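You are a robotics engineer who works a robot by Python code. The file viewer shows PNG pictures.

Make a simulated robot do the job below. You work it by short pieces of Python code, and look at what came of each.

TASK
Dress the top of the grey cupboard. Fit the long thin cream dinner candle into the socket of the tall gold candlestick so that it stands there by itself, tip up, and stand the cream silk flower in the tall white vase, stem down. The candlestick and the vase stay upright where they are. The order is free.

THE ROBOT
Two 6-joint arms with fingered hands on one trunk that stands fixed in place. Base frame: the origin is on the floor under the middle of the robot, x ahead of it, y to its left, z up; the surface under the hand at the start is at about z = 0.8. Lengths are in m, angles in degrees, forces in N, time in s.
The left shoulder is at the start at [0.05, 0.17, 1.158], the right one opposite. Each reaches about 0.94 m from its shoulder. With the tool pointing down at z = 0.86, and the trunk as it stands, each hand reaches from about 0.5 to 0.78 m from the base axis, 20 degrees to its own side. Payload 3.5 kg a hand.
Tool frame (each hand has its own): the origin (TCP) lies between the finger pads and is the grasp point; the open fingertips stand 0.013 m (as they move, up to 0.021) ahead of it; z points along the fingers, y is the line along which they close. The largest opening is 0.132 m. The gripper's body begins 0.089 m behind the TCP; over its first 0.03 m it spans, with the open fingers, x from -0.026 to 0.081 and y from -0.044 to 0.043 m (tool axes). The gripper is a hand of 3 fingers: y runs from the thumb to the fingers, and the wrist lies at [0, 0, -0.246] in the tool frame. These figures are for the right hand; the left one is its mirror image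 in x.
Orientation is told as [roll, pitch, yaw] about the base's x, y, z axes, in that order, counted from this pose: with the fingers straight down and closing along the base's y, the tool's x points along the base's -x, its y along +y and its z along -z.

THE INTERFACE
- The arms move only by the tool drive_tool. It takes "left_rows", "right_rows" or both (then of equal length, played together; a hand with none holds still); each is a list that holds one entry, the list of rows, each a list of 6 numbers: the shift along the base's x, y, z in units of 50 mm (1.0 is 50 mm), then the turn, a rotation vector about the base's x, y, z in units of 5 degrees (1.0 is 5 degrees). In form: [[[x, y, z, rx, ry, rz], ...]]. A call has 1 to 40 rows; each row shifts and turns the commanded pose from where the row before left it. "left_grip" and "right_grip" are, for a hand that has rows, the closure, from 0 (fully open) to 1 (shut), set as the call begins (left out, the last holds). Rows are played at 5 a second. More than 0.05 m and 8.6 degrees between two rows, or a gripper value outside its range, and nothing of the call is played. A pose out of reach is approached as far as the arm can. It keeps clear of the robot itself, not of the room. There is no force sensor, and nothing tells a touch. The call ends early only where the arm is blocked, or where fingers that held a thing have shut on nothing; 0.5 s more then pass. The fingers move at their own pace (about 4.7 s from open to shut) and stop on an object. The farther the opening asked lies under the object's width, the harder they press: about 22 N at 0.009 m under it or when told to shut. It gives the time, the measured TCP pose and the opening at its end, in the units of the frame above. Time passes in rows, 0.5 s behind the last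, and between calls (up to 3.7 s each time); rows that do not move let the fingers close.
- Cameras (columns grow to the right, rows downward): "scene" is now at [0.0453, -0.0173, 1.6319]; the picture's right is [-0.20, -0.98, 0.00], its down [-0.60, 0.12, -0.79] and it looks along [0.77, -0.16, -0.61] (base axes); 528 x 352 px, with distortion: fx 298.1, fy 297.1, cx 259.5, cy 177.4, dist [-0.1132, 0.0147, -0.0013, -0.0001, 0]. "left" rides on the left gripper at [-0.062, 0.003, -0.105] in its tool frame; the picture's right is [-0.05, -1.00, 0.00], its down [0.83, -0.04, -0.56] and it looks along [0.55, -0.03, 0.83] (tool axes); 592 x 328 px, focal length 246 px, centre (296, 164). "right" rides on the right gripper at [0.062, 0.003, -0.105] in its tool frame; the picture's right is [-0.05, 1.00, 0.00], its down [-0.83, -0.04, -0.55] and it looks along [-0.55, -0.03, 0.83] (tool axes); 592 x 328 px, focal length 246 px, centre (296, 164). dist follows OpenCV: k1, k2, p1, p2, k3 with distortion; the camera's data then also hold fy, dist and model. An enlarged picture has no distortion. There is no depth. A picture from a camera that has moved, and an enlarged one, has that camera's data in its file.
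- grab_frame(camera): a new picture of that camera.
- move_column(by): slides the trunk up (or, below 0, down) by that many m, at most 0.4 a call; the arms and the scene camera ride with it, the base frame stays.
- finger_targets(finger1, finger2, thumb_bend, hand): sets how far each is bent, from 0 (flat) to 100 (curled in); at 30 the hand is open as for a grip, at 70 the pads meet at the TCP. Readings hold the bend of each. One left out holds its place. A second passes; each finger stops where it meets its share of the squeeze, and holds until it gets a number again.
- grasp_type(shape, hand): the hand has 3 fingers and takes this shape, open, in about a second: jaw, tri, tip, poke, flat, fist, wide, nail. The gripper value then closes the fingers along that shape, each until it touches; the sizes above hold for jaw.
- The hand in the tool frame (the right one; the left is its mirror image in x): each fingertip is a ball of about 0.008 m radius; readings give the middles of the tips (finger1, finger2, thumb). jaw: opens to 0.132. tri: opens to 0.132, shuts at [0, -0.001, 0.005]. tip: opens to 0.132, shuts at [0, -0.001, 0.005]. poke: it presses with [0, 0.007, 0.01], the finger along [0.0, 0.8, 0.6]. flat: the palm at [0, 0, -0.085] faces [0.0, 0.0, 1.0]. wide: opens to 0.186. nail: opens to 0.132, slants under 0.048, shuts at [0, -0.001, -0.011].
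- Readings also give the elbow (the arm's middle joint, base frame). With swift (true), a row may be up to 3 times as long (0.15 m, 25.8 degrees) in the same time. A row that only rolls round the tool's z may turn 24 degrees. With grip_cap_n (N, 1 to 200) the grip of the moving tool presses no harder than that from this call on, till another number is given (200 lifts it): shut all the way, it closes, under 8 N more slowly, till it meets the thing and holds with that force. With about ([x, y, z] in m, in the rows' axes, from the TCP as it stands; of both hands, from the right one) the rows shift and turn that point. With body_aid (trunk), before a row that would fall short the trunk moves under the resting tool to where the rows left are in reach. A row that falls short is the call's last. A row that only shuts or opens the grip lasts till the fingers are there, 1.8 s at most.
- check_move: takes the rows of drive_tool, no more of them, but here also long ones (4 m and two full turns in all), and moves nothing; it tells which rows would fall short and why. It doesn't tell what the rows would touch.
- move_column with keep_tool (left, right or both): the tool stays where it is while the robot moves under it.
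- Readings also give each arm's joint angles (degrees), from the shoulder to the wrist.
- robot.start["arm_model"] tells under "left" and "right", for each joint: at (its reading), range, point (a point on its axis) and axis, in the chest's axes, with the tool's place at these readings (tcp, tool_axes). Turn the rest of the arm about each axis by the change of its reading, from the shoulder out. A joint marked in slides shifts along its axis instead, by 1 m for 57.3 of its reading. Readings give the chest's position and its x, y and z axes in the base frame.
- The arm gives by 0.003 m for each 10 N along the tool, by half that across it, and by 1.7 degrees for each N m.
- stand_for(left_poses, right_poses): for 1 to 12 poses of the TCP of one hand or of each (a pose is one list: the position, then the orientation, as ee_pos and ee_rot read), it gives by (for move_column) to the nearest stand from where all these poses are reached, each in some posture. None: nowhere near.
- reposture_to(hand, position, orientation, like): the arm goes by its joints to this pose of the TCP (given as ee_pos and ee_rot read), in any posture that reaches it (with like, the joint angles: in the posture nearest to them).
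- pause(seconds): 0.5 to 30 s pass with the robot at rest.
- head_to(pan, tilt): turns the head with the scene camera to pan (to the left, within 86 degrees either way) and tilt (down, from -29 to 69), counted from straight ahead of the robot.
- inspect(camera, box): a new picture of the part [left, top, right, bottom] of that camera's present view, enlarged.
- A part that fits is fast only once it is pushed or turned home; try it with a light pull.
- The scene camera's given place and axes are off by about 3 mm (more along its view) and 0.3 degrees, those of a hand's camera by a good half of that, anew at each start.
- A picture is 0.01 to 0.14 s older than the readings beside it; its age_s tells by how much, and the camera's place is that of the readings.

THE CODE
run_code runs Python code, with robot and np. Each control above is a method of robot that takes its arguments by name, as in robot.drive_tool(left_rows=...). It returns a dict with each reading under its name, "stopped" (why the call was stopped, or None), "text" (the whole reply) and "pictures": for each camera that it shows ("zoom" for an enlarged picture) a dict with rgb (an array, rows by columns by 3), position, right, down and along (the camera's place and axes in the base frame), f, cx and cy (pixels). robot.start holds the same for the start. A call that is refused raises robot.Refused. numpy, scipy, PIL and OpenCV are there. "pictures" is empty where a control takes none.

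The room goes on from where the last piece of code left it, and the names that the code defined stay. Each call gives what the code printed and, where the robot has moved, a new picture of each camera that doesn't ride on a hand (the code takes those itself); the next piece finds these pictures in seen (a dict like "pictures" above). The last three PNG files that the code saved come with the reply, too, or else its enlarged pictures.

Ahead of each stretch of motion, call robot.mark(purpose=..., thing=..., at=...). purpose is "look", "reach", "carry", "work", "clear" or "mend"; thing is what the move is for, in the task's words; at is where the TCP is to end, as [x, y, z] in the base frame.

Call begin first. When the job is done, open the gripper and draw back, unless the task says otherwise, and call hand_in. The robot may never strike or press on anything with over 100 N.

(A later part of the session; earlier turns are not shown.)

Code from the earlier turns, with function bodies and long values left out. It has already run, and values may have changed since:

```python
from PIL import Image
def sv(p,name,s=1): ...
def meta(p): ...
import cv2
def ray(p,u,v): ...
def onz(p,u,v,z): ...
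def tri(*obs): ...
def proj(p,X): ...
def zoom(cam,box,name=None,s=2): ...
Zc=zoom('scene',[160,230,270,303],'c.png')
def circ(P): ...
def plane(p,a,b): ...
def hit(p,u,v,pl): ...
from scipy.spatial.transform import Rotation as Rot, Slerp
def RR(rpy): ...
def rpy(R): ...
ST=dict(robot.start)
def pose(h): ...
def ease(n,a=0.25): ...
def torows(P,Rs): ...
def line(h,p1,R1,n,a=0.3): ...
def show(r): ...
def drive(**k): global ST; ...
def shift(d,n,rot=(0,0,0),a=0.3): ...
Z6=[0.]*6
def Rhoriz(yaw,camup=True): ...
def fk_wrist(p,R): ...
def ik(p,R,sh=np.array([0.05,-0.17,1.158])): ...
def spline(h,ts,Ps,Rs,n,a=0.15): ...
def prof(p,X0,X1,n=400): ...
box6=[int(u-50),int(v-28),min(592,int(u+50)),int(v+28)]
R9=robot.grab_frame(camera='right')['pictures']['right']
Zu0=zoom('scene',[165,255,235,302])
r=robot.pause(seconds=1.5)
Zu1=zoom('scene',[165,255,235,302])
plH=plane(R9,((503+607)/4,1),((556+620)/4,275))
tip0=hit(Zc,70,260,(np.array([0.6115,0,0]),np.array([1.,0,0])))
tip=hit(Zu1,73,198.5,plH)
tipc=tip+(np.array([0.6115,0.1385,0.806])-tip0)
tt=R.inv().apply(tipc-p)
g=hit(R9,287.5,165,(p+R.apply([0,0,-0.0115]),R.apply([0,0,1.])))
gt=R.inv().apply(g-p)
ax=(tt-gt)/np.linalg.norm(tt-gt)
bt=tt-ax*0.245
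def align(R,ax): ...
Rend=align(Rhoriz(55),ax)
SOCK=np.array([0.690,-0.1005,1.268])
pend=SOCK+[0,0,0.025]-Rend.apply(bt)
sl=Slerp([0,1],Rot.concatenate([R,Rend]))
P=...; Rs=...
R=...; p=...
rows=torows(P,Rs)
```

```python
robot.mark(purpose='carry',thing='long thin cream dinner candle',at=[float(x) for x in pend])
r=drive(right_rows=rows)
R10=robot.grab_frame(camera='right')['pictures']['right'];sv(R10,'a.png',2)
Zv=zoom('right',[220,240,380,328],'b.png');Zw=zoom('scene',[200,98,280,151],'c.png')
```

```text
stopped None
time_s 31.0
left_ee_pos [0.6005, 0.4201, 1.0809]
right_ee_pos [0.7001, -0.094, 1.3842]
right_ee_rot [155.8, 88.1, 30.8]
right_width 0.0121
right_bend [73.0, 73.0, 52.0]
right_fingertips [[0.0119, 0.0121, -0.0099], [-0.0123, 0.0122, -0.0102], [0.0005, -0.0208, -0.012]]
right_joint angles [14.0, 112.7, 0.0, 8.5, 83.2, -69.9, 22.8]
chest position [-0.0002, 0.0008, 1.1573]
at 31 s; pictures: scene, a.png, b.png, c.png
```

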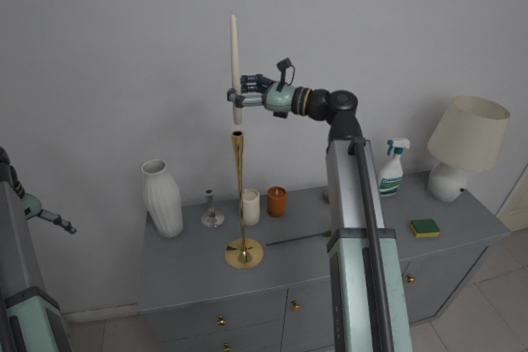

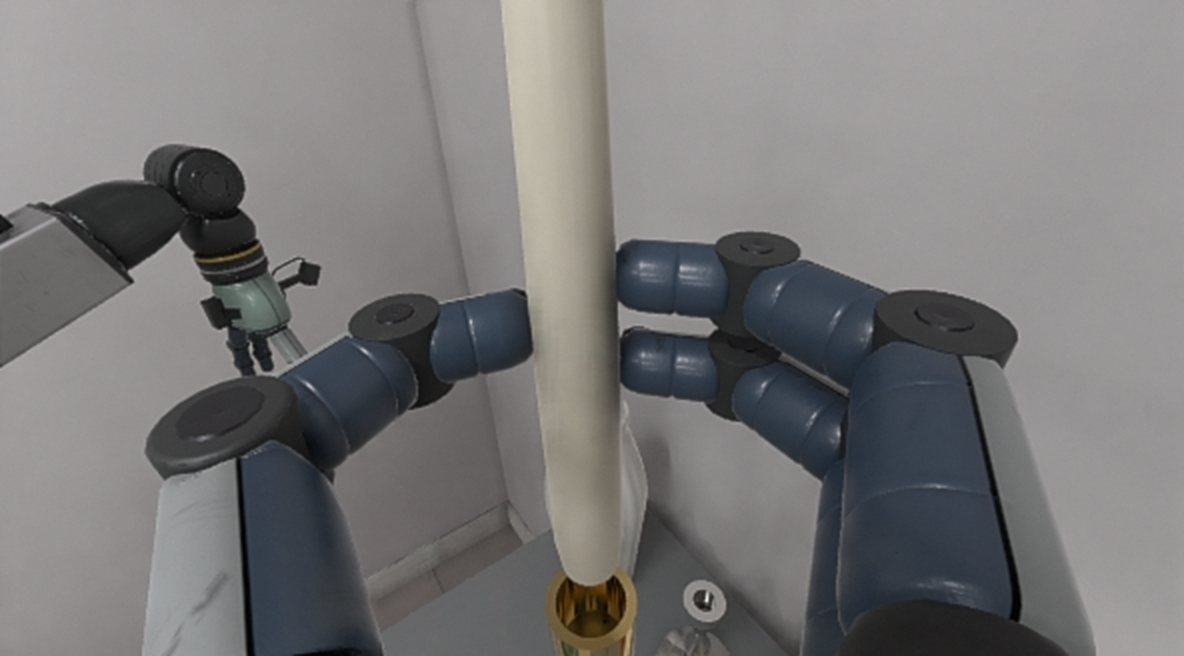

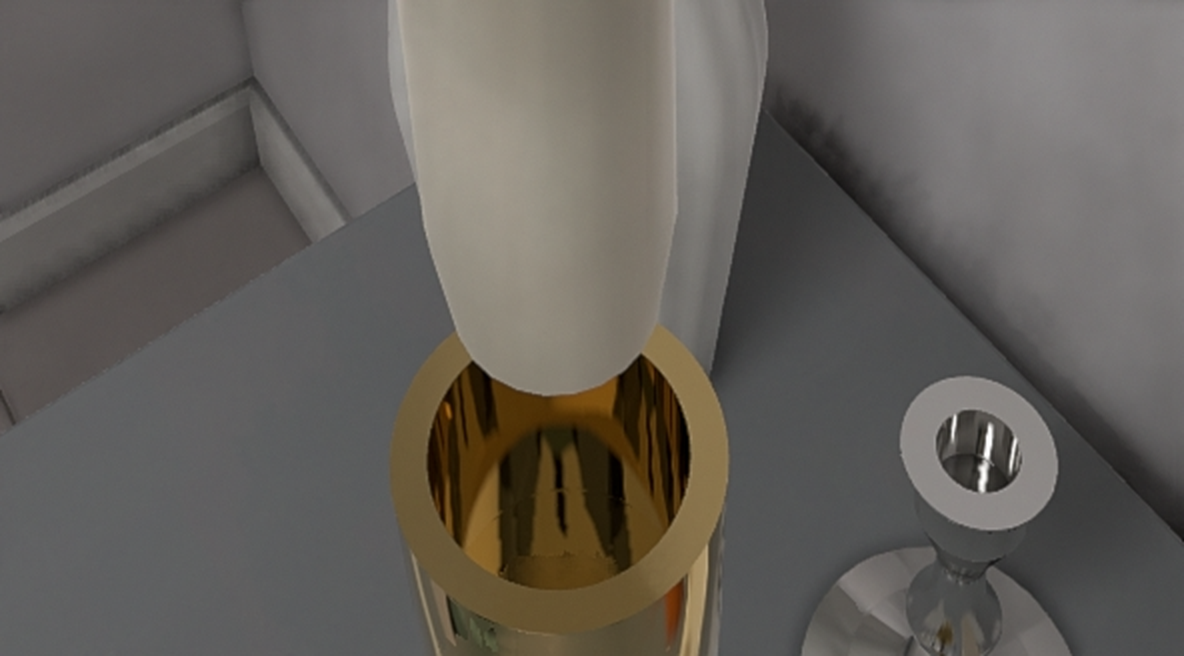

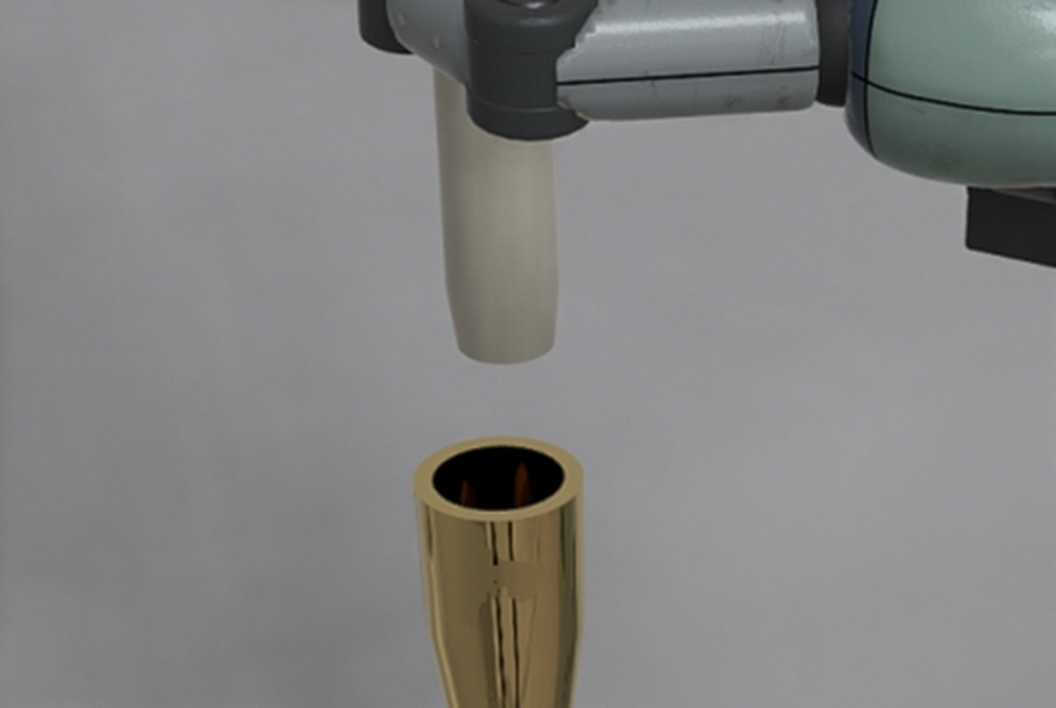

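```python
Zx=zoom('scene',[150,5,320,119],'a.png')
from scipy.optimize import least_squares
def fitcirc(obs,x0):
    def f(x):
        return [np.linalg.norm(onz(p,u/2,v/2,x[2]+(x[4] if i else 0)*0)[:2]-x[:2])-x[3] for i,(p,pts) in enumerate(obs) for u,v in pts]
    s=least_squares(f,list(x0)+[0]);return s.x[:4],np.abs(s.fun).max()
so=[(390,460),(728,455),(560,632),(456,332),(660,328),(440,582),(680,578)]
si=[(428,458),(690,455),(560,590),(472,361),(642,355)]
bh=[(555,395),(472,360),(642,354),(457,330),(659,322),(510,386),(603,384)]
for z in (1.268,1.273): print(z,circ([onz(Zv,u/2,v/2,z) for u,v in so]),circ([onz(Zv,u/2,v/2,z) for u,v in si]), onz(Zw,499/2,478/2,z))
for z in (1.293,1.298,1.303): print(z,circ([onz(Zv,u/2,v/2,z) for u,v in bh]),circ([onz(Zw,u/2,v/2,z) for u,v in [(458,346),(505,364),(554,344),(478,360),(535,358)]]))
cs=np.r_[circ([onz(Zv,u/2,v/2,1.27) for u,v in so])[0],1.27];cb=np.r_[circ([onz(Zv,u/2,v/2,1.298) for u,v in bh])[0],1.298]
A=tri((Zv,*proj(Zv,cs)),(Zw,499/2,478/2));B=tri((Zv,*proj(Zv,cb)),(Zw,506/2,340.5/2));print(A,B,B[0]-A[0])
```

```text
1.268 (array([ 0.69  , -0.1009]), np.float64(0.016103187042925973), np.float64(0.00017429091007634817)) (array([ 0.69  , -0.1009]), np.float64(0.01259643541158339), np.float64(4.721049963865749e-05)) [ 0.6909 -0.0957  1.268 ]
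1.273 (array([ 0.6886, -0.1033]), np.float64(0.01564256956457662), np.float64(0.00016930547213926672)) (array([ 0.6886, -0.1033]), np.float64(0.012236125474150296), np.float64(4.586008492027567e-05)) [ 0.682  -0.0946  1.273 ]
1.293 (array([ 0.6908, -0.1012]), np.float64(0.009439173985267177), np.float64(0.00011288660554795854)) (array([ 0.6975, -0.0991]), np.float64(0.00905650377870222), np.float64(0.00014167895793518702))
1.298 (array([ 0.6891, -0.104 ]), np.float64(0.009124114773498466), np.float64(0.00010911869477680733)) (array([ 0.6879, -0.0979]), np.float64(0.00892288761199585), np.float64(0.0001395886811939688))
1.303 (array([ 0.6874, -0.1068]), np.float64(0.008809055561736813), np.float64(0.00010535078400459447)) (array([ 0.6783, -0.0967]), np.float64(0.008789271445302522), np.float64(0.0001374984044457874))
(array([ 0.6918, -0.0977,  1.266 ]), [0.0022, 0.0022]) (array([ 0.6914, -0.1   ,  1.2947]), [0.0021, 0.0021]) [-0.0003 -0.0023  0.0287]
at 31 s; pictures: a.png
```

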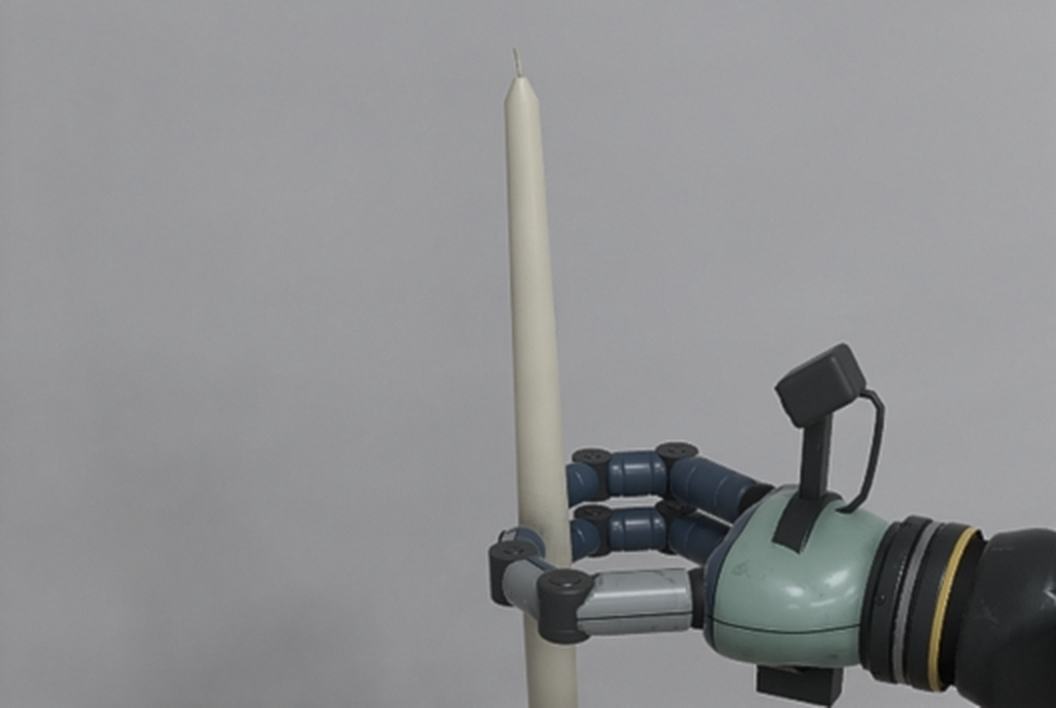

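```python
o,d1=ray(Zx,521/2,78/2);_,d2=ray(Zw,506/2,340.5/2);n1=np.cross(d1,d2);n1/=np.linalg.norm(n1)
n2=plane(R10,((501+604)/4,1),((556+620)/4,275))[1]
a=np.cross(n1,n2);a/=np.linalg.norm(a)*np.sign(a[2]);print(a,np.degrees(a[:2]))
for uv in [(565,555),(565,490),(560,420)]:
    for z in np.arange(1.27,1.2,-0.001):
        if np.linalg.norm(onz(Zv,uv[0]/2,uv[1]/2,z)[:2]-[0.69,-0.1009])>0.0126 and z<1.262: print(uv,1.268-z);break
Zy=zoom('scene',[205,225,285,278],'a.png')
```

```text
[0.0053 0.0023 1.    ] [0.3056 0.1318]
(565, 555) 0.04499999999999482
(565, 490) 0.030999999999996364
(560, 420) 0.016999999999997906
at 31 s; pictures: a.png
```

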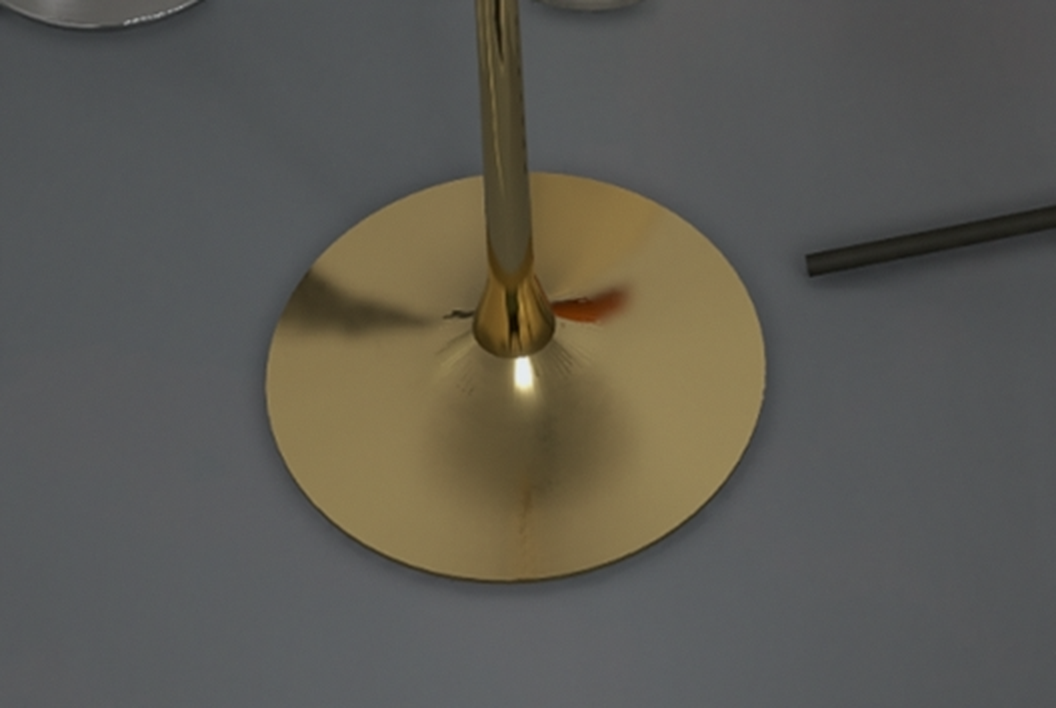

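```python
robot.mark(purpose='work',thing='dinner candle into the socket of the tall gold candlestick',at=[0.7004,-0.0917,1.311])
rows=np.array(shift([0,0,-0.034],7));rows[:3]+=np.array(shift([0.0003,0.0023,0],3))
r=drive(right_rows=rows.tolist())
Zv1=zoom('right',[220,240,380,328],'b.png');Zw1=zoom('scene',[200,98,280,151],'c.png')
```

```text
stopped None
time_s 32.8
left_ee_pos [0.6005, 0.4201, 1.0809]
right_ee_pos [0.7004, -0.0919, 1.3503]
right_ee_rot [155.5, 88.1, 30.4]
right_width 0.0121
right_bend [73.0, 73.0, 52.0]
right_fingertips [[0.0119, 0.0121, -0.0099], [-0.0123, 0.0122, -0.0102], [0.0005, -0.0208, -0.012]]
right_joint angles [13.7, 109.6, 0.0, 7.7, 84.3, -69.3, 19.5]
chest position [-0.0002, 0.0008, 1.1573]
at 33 s; pictures: scene, b.png, c.png
```

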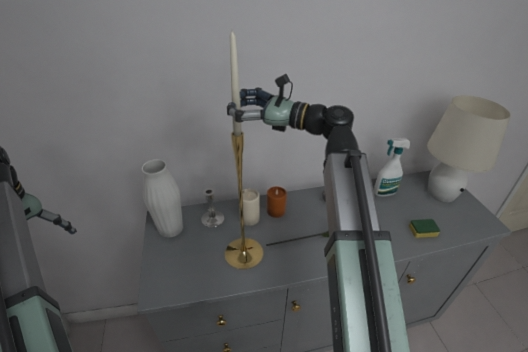

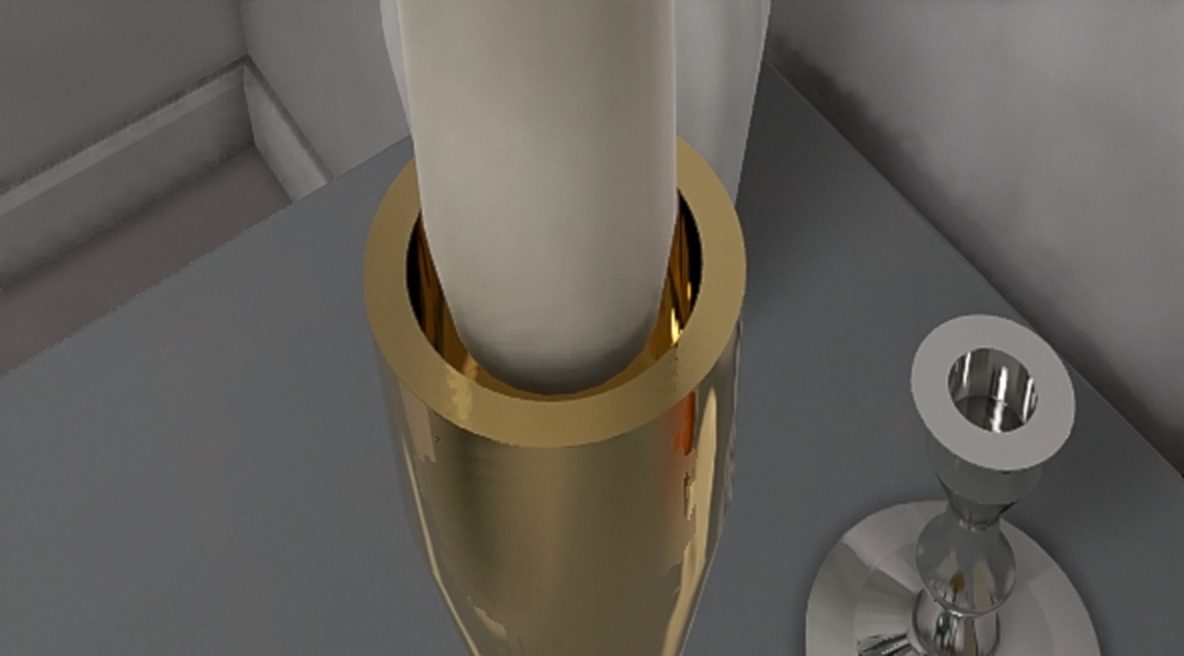

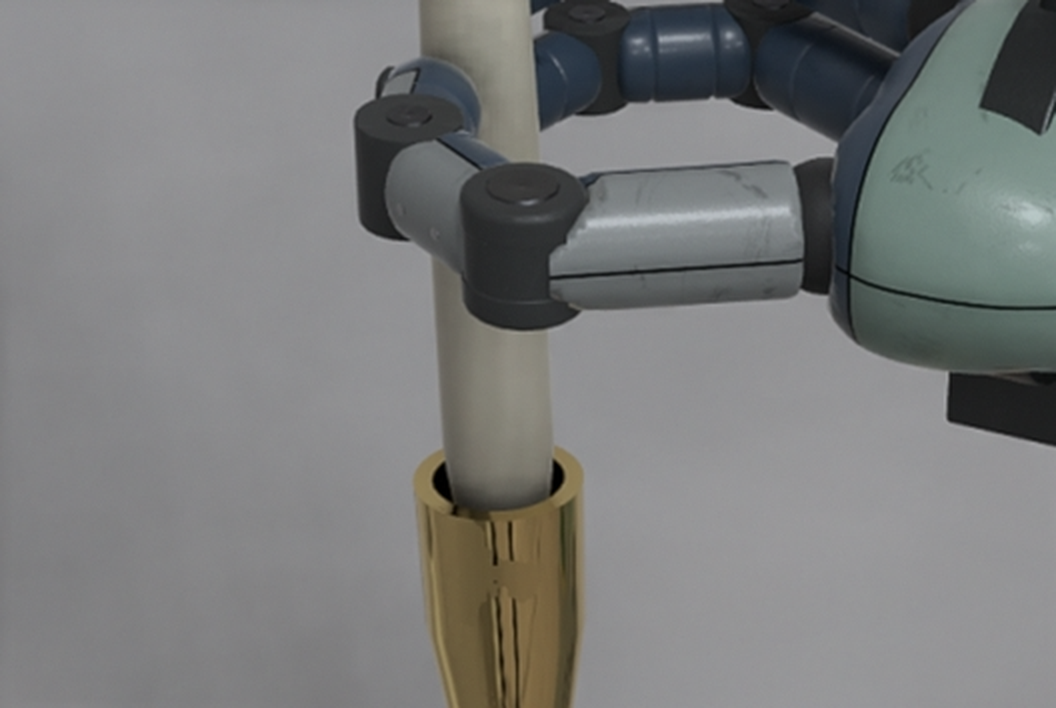

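```python
tipbox=[195,20,275,73]
T0=zoom('scene',tipbox)
r=drive(right_rows=shift([0.0002,0.0005,-0.029],7))
Zv2=zoom('right',[200,190,400,300],'b.png');Zw2=zoom('scene',[200,98,280,151],'c.png');T1=zoom('scene',tipbox)
Image.fromarray(np.hstack([T0['rgb'][:,132:396],T1['rgb'][:,132:396]])).resize((1056,708)).save('a.png')
def tipz(T):
    im=T['rgb'].astype(float);m=cv2.GaussianBlur(im[...,0]-im[...,2],(0,0),1.0);m=m-np.median(m)>7
    w=m[:,200:320].sum(1);v=np.argmax(w>=14);u=200+np.where(m[v,200:320])[0].mean()
    return hit(T,u+.5,v,(np.array([0.69,0,0]),np.array([1.,0,0])))
print(tipz(T0),tipz(T1))
```

```text
stopped None
time_s 34.5
left_ee_pos [0.5987, 0.4198, 1.0816]
right_ee_pos [0.6994, -0.0917, 1.3236]
right_ee_rot [158.0, 88.0, 32.9]
right_width 0.0121
right_bend [73.0, 73.0, 52.0]
right_fingertips [[0.0119, 0.0121, -0.0099], [-0.0123, 0.0122, -0.0102], [0.0005, -0.0208, -0.012]]
right_joint angles [13.6, 106.9, 0.0, 7.2, 85.4, -68.9, 16.7]
chest position [-0.0007, 0.0008, 1.1574]
[ 0.69   -0.095   1.5057] [ 0.69   -0.0939  1.4797]
at 35 s; pictures: scene, b.png, c.png, a.png
```

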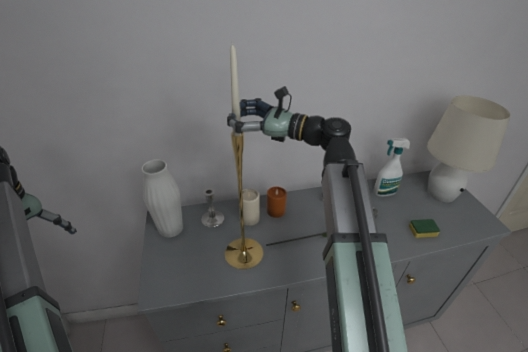

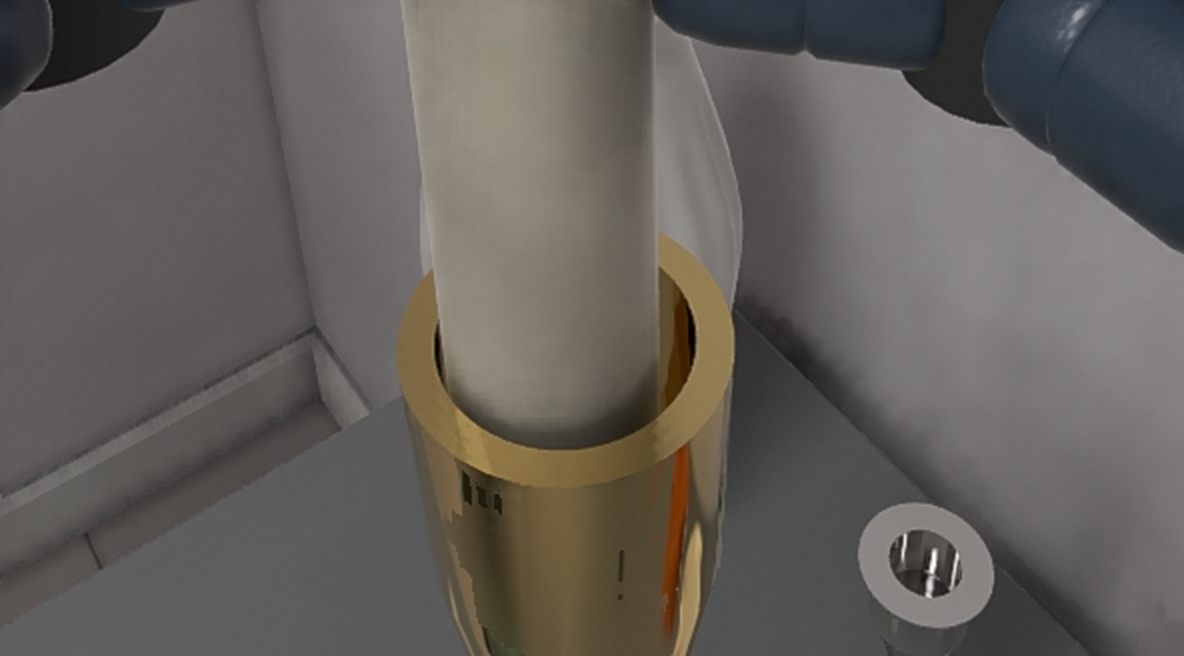

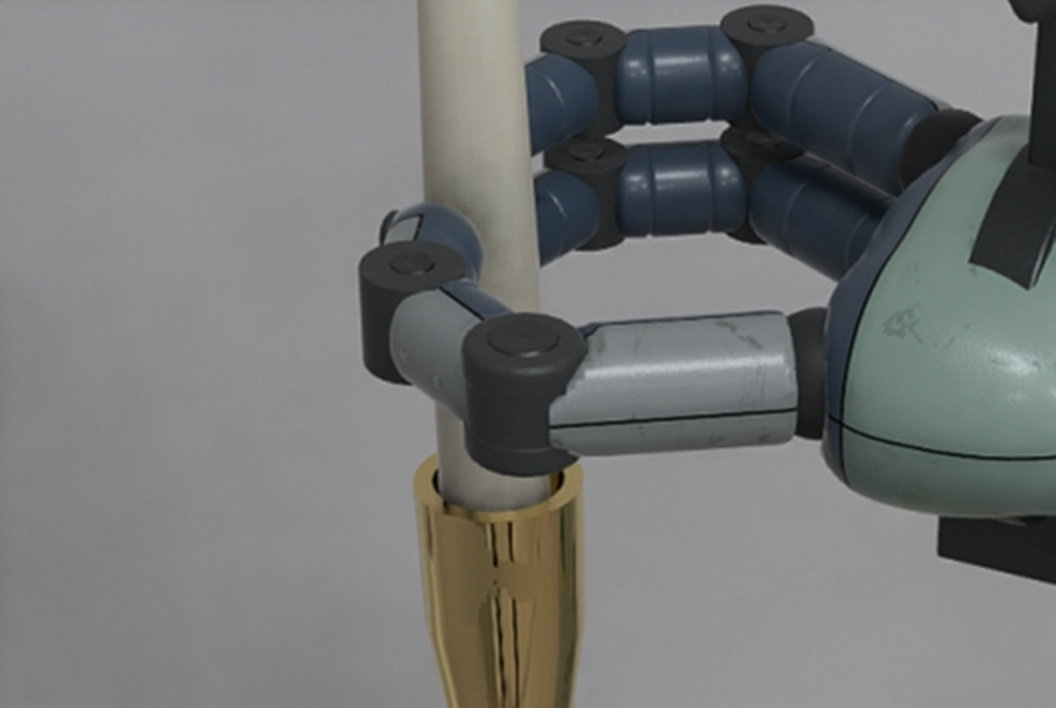

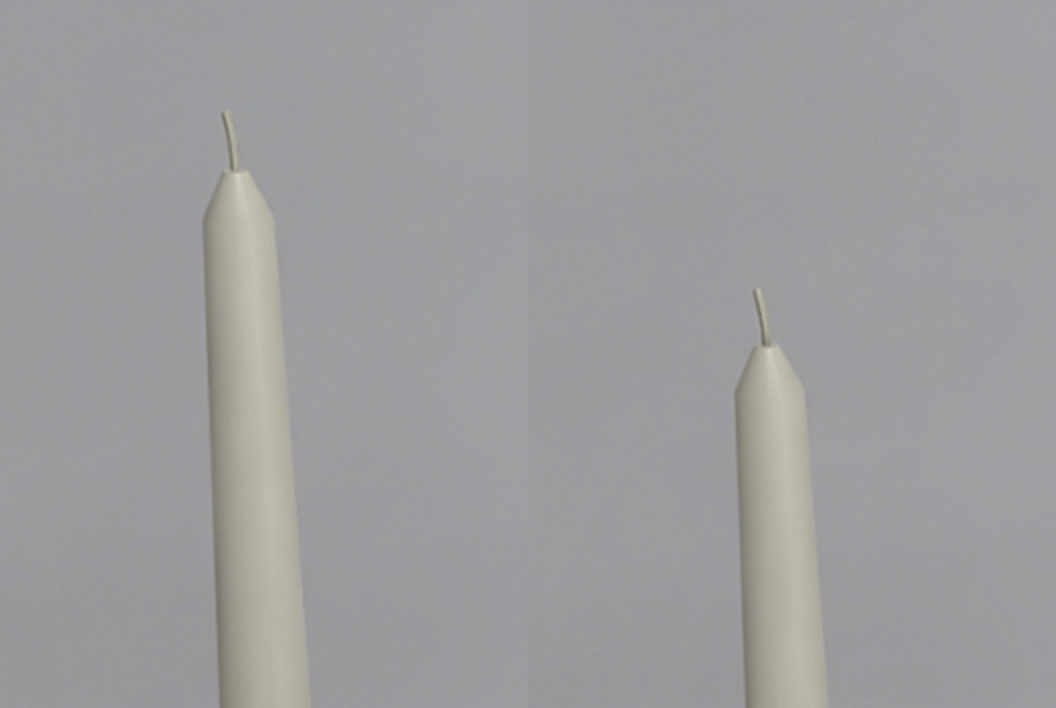

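```python
r=drive(right_rows=shift([0.0008,-0.0005,-0.002],2))
T2=zoom('scene',tipbox);Zw3=zoom('scene',[200,98,280,151],'a.png')
r=drive(right_rows=shift([-0.0006,0,0.0075],3))
T3=zoom('scene',tipbox);Zv3=zoom('right',[200,190,400,300],'b.png');Zw4=zoom('scene',[200,98,280,151],'c.png')
print(tipz(T1),tipz(T2),tipz(T3))
```

```text
stopped None
time_s 35.0
left_ee_pos [0.5986, 0.4199, 1.0814]
right_ee_pos [0.6996, -0.092, 1.3234]
right_ee_rot [157.4, 88.0, 32.3]
right_width 0.0121
right_bend [73.0, 73.0, 52.0]
right_fingertips [[0.0119, 0.0121, -0.0099], [-0.0123, 0.0122, -0.0102], [0.0005, -0.0208, -0.012]]
right_joint angles [13.6, 106.9, 0.0, 7.3, 85.3, -69.0, 16.7]
chest position [-0.0008, 0.0009, 1.1573]
stopped None
time_s 36.1
left_ee_pos [0.5991, 0.4198, 1.0815]
right_ee_pos [0.7004, -0.0915, 1.3259]
right_ee_rot [155.7, 88.0, 30.7]
right_width 0.012
right_bend [73.0, 73.0, 52.0]
right_fingertips [[0.0119, 0.0121, -0.0099], [-0.0123, 0.0122, -0.0102], [0.0005, -0.0208, -0.012]]
right_joint angles [13.6, 107.3, 0.0, 7.3, 85.1, -69.0, 17.1]
chest position [-0.0002, 0.0008, 1.1572]
[ 0.69   -0.0939  1.4797] [ 0.69   -0.0944  1.4799] [ 0.69   -0.0942  1.4818]
at 36 s; pictures: scene, a.png, b.png, c.png
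```

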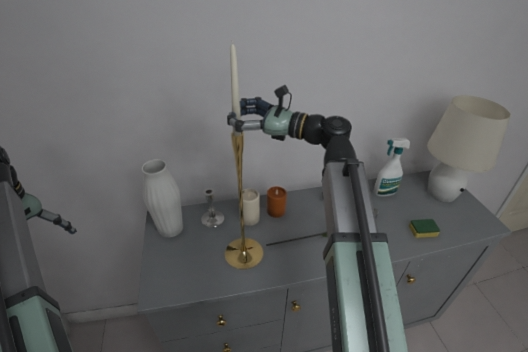

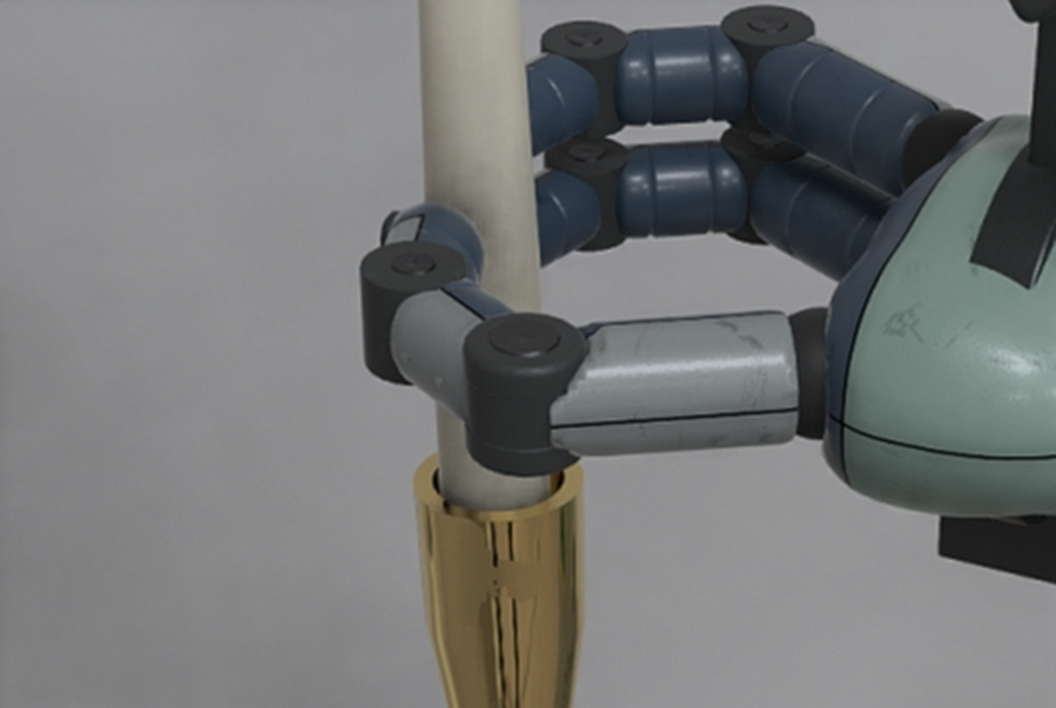

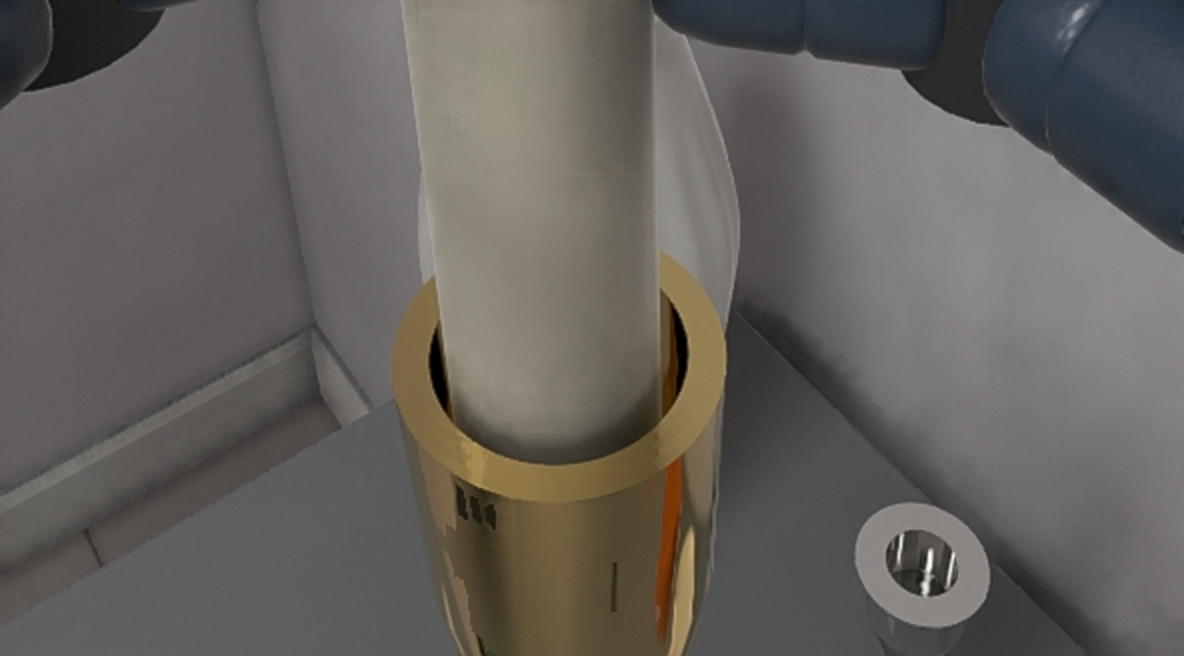

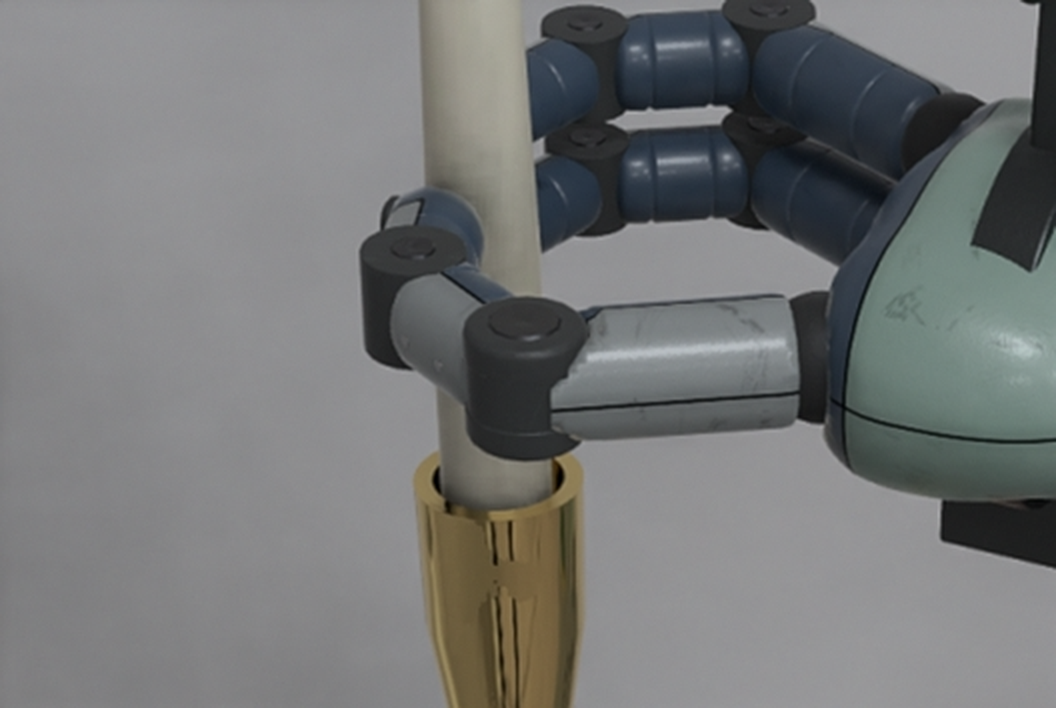

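```python
r=drive(right_rows=shift([0.0004,-0.0003,-0.0033],3));T4=zoom('scene',tipbox)
robot.mark(purpose='clear',thing='long thin cream dinner candle',at=[0.65,-0.17,1.323])
r=drive(right_rows=[Z6]*7,right_grip=0.52)
T5=zoom('scene',tipbox);Zv5=zoom('right',[200,190,400,300],'b.png');Zx5=zoom('scene',[150,35,320,149],'c.png')
print(tipz(T4),tipz(T5))
```

```text
stopped None
time_s 37.1
left_ee_pos [0.599, 0.4198, 1.0814]
right_ee_pos [0.7013, -0.0914, 1.325]
right_ee_rot [156.6, 88.0, 31.5]
right_width 0.012
right_bend [73.0, 73.0, 52.0]
right_fingertips [[0.0119, 0.0121, -0.0099], [-0.0123, 0.0122, -0.0102], [0.0005, -0.0208, -0.012]]
right_joint angles [13.6, 107.0, 0.0, 7.3, 85.3, -69.0, 16.8]
chest position [-0.0003, 0.0008, 1.1573]
stopped None
time_s 39.8
left_ee_pos [0.5991, 0.4198, 1.0813]
right_ee_pos [0.7, -0.0916, 1.3243]
right_ee_rot [155.9, 88.1, 30.7]
right_width 0.0638
right_bend [52.0, 52.0, 42.0]
right_fingertips [[0.0118, 0.0392, 0.0], [-0.012, 0.0393, 0.0], [0.0001, -0.0407, -0.0018]]
right_joint angles [13.6, 107.0, 0.0, 7.3, 85.2, -69.0, 16.8]
chest position [-0.0002, 0.0008, 1.1573]
[ 0.69   -0.0944  1.48  ] [ 0.69   -0.0948  1.4802]
at 40 s; pictures: scene, b.png, c.png
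```

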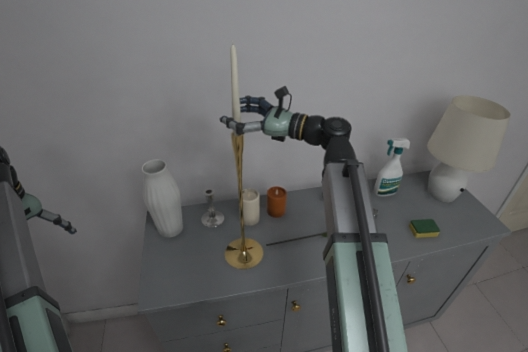

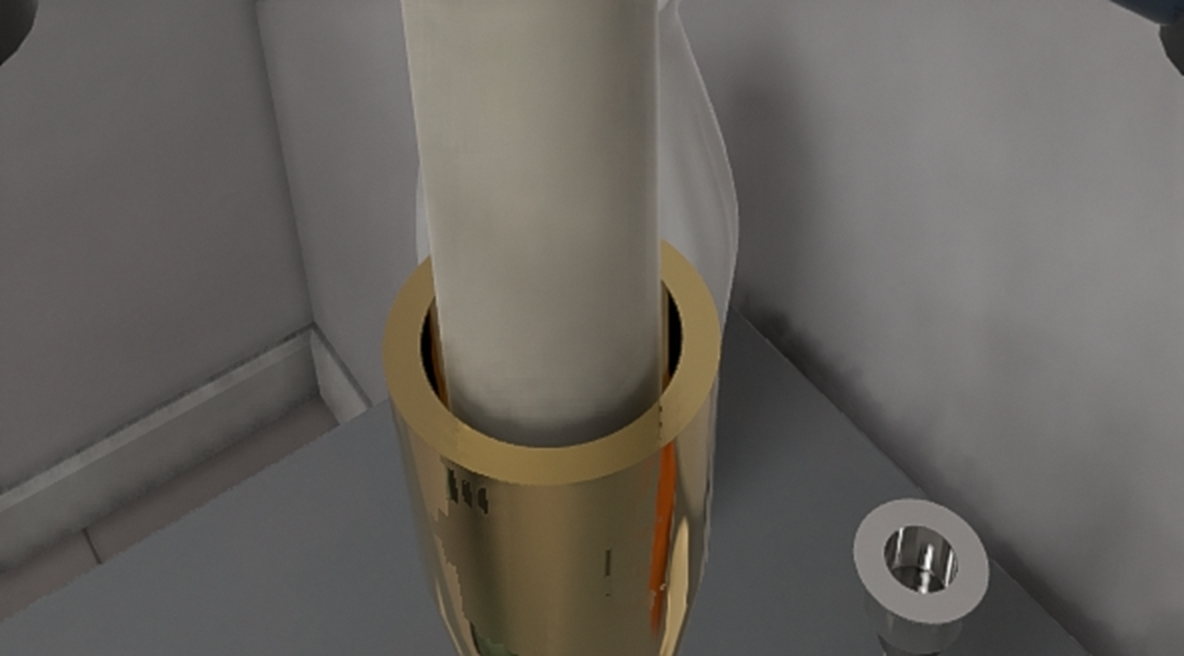

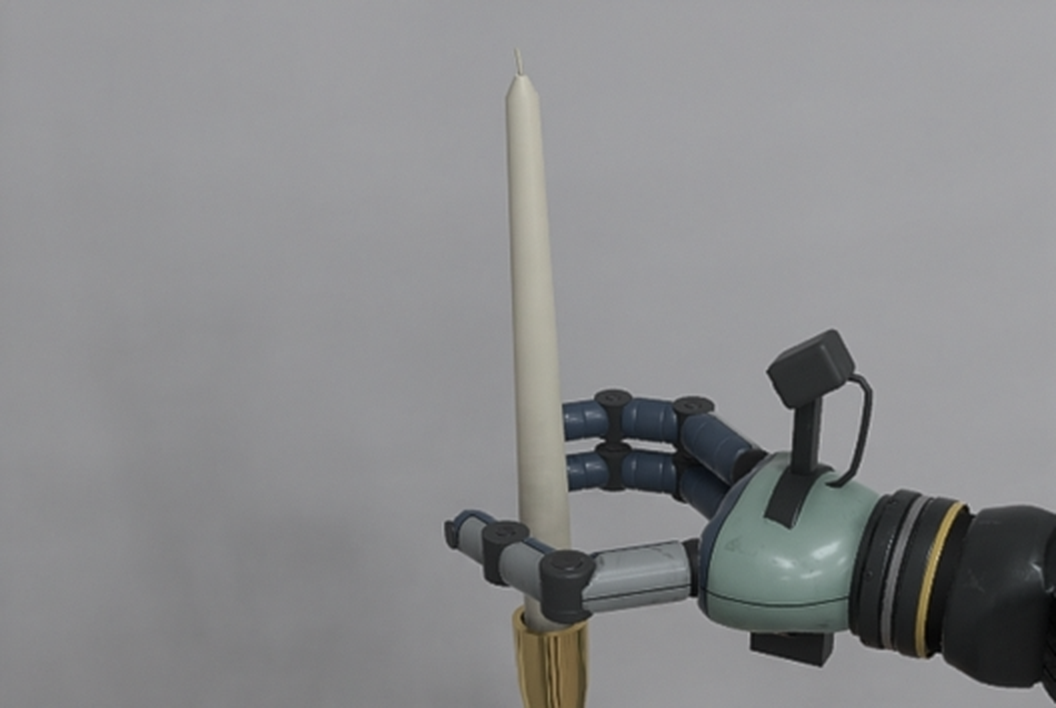

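```python
Zf2=zoom('scene',[305,210,365,250],'a.png')
E=np.array([0.7058,-0.184,0.8038]);H=np.array([0.6809,-0.4328,0.8466]);sd=(E-H)/np.linalg.norm(E-H)
zt=np.array([0,0,-1.]);zt-=sd*(zt@sd);zt/=np.linalg.norm(zt)
Rf=Rot.from_matrix(np.c_[sd,np.cross(zt,sd),zt]);print(rpy(Rf),np.linalg.norm(E-H))
G=H+sd*0.055; pg=G+zt*0.0095; pre=pg-zt*0.06;print(G,pg,pre)
p,R=pose('right');zb=R.apply([0,0,1.]);zb[2]=0
sl=Slerp([0,1],Rot.concatenate([R,Rf]))
P,Rs=spline('right',[1,2,4,6.3,7.5],[p-zb*0.06,[0.645,-0.205,1.305],[0.65,-0.31,1.15],pre-zt*0.08,pre],[sl(0.),sl(0.1),sl(0.55),sl(0.97),sl(1.)],24)
for p,R in list(zip(P,Rs))[::2]: print(p,*ik(p,R),p+R.apply([0.081,0,-0.1]))
rows=torows(P,Rs);print(np.abs(rows).max(0));print(robot.check_move(right_rows=[rows])['text'])
```

```text
[  0.      -9.7132 -95.7152] 0.2536795025223757
[ 0.6863 -0.3789  0.8373] [ 0.6861 -0.3805  0.828 ] [ 0.6871 -0.3704  0.8871]
[ 0.7    -0.0916  1.3243] [ 13.6 106.9  54.6  85.2 -68.8  16.7] [ 0.5583 -0.2926  1.3169] [ 0.6401 -0.1747  1.4022]
[ 0.6885 -0.1042  1.3243] [ 15.2 107.1  53.9  85.6 -70.4  16.8] [ 0.5468 -0.3052  1.3169] [ 0.6285 -0.1873  1.4022]
[ 0.6668 -0.1378  1.3243] [ 19.6 107.5  52.9  86.9 -74.6  16.9] [ 0.5251 -0.3388  1.3169] [ 0.6069 -0.2209  1.4022]
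[ 0.6487 -0.1826  1.3147] [ 25.1 108.6  53.7  83.8 -82.6  17.2] [ 0.5109 -0.3859  1.3295] [ 0.593  -0.2596  1.4015]
[ 0.6452 -0.2259  1.2895] [ 28.9 109.7  56.7  75.7 -91.5  15.5] [ 0.5176 -0.4277  1.349 ] [ 0.5985 -0.2881  1.3921]
[ 0.6466 -0.2675  1.2355] [ 29.8 109.7  60.   61.1 -99.5   9.6] [ 0.5399 -0.4511  1.3597] [ 0.6143 -0.3016  1.3553]
[ 0.649  -0.3014  1.1709] [  27.9  108.4   62.    43.3 -103.1    2. ] [ 0.5699 -0.4456  1.3539] [ 0.6316 -0.3007  1.2984]
[ 0.6551 -0.3223  1.1137] [  24.2  106.2   63.1   27.1 -102.4   -3.6] [ 0.6022 -0.4186  1.3339] [ 0.649  -0.29    1.2382]
[ 0.6705 -0.338   1.0558] [ 19.  102.5  64.4  10.3 -99.5  -6.9] [ 0.6448 -0.3749  1.2977] [ 0.6736 -0.2743  1.1676]
[ 0.685  -0.3503  0.9995] [ 14.9  97.6  65.7  -2.6 -95.5  -7.9] [ 0.679  -0.3373  1.2451] [ 0.6929 -0.2648  1.0953]
[ 0.6885 -0.3603  0.9484] [ 13.8  93.   66.   -7.6 -91.4  -7.9] [ 0.6898 -0.3273  1.1921] [ 0.6977 -0.2671  1.0366]
[ 0.6879 -0.3678  0.905 ] [ 13.8  89.1  66.1  -9.4 -87.7  -7.8] [ 0.6917 -0.3274  1.1476] [ 0.6975 -0.2719  0.9902]
[ 0.6871 -0.3704  0.8871] [ 13.9  87.5  66.1  -9.6 -86.2  -7.7] [ 0.6913 -0.3291  1.1296] [ 0.6968 -0.2742  0.972 ]
[0.2226 0.4726 0.6495 1.7158 0.6511 0.3701]
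every row is in reach
right fingertips at the last pose, as now bent (base frame): [[0.728, -0.363, 0.885], [0.725, -0.386, 0.889], [0.647, -0.366, 0.888]]
at 40 s; pictures: scene, a.png
```

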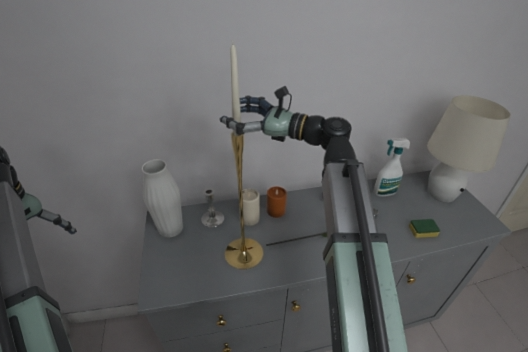

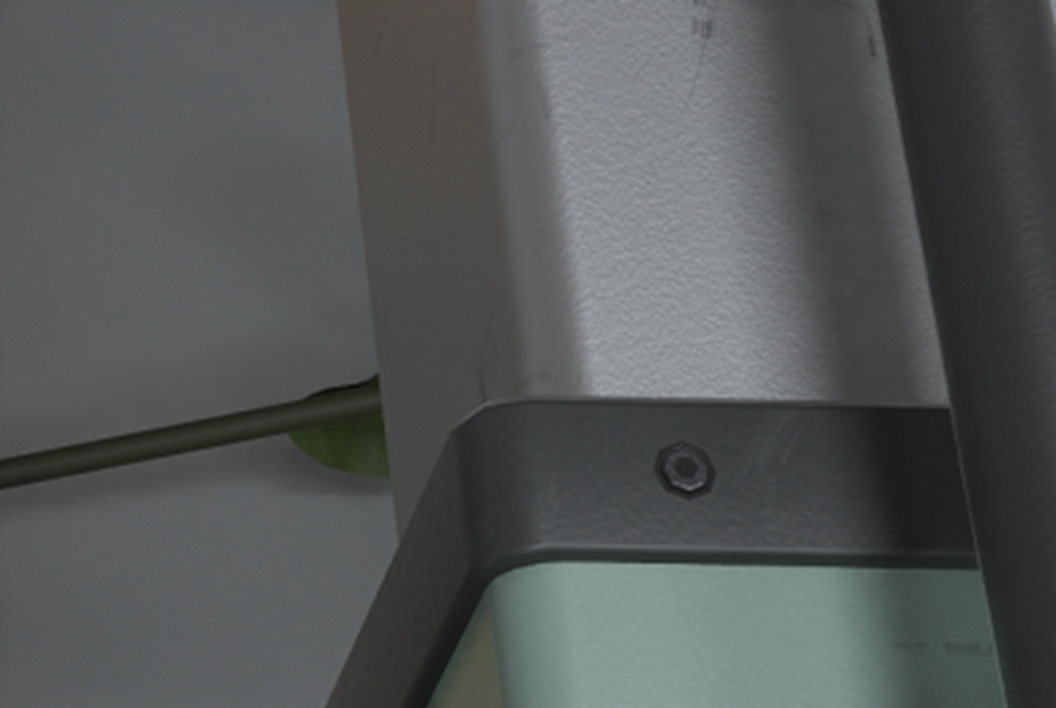

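```python
r=drive(right_rows=shift(-zb*0.09,6))
robot.mark(purpose='reach',thing='cream silk flower',at=[float(x) for x in pg])
p,R=pose('right');sl=Slerp([0,1],Rot.concatenate([R,Rf]))
P,Rs=spline('right',[1,2.5,4.6,5.7],[[0.645,-0.24,1.28],[0.655,-0.315,1.15],pre-zt*0.08,pre],[sl(0.2),sl(0.53),sl(0.97),sl(1.)],20,a=0.2)
r=drive(right_rows=torows(P,Rs),right_grip=0.74)
R11=robot.grab_frame(camera='right')['pictures']['right'];sv(R11,'a.png',2)
Zaa=zoom('right',[200,60,400,200],'b.png')
```

```text
stopped None
time_s 41.5
left_ee_pos [0.599, 0.4197, 1.0814]
right_ee_pos [0.6483, -0.1666, 1.3247]
right_ee_rot [155.4, 88.1, 30.3]
right_width 0.0638
right_bend [52.0, 52.0, 42.0]
right_fingertips [[0.0118, 0.0392, 0.0], [-0.012, 0.0393, 0.0], [0.0001, -0.0407, -0.0018]]
right_joint angles [23.3, 107.8, 0.0, 5.9, 88.0, -78.2, 17.0]
chest position [-0.0003, 0.0007, 1.1573]
Traceback (most recent call last):
  File "code30", line 5, in <module>
    r=drive(right_rows=torows(P,Rs),right_grip=0.74)
  File "code6", line 23, in drive
    r=robot.drive_tool(**k); ST.update(r); show(r); return r
Refused: row 11 steps farther than a row can; nothing moved
at 42 s; pictures: scene
```

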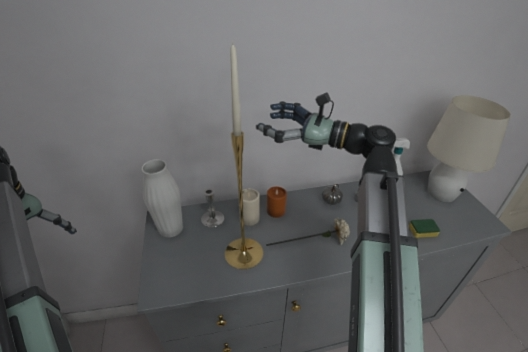

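```python
def mx(rows):
    a=np.array(rows);return np.linalg.norm(a[:,:3],axis=1).max()*0.05,np.linalg.norm(a[:,3:],axis=1).max()*5
P,Rs=spline('right',[1,2.5,4.6,5.7],[[0.645,-0.24,1.28],[0.655,-0.315,1.15],pre-zt*0.08,pre],[sl(0.2),sl(0.53),sl(0.93),sl(1.)],22,a=0.2)
rows=torows(P,Rs);print(mx(rows))
r=drive(right_rows=rows,right_grip=0.74)
R11=robot.grab_frame(camera='right')['pictures']['right'];sv(R11,'a.png',2)
Zaa=zoom('right',[200,60,400,200],'b.png')
```

```text
(np.float64(0.03261459811028697), np.float64(7.1372713703512005))
stopped None
time_s 46.4
left_ee_pos [0.5992, 0.4197, 1.0813]
right_ee_pos [0.6879, -0.3687, 0.8863]
right_ee_rot [-0.2, -9.6, -95.7]
right_width 0.0353
right_bend [64.0, 64.0, 49.0]
right_fingertips [[0.0126, 0.0245, -0.0111], [-0.0122, 0.0239, -0.0114], [0.001, -0.0262, -0.0126]]
right_joint angles [13.8, 87.6, 0.0, 13.8, -9.6, -86.4, -7.5]
chest position [0.0003, 0.0008, 1.1566]
at 46 s; pictures: scene, a.png, b.png
```

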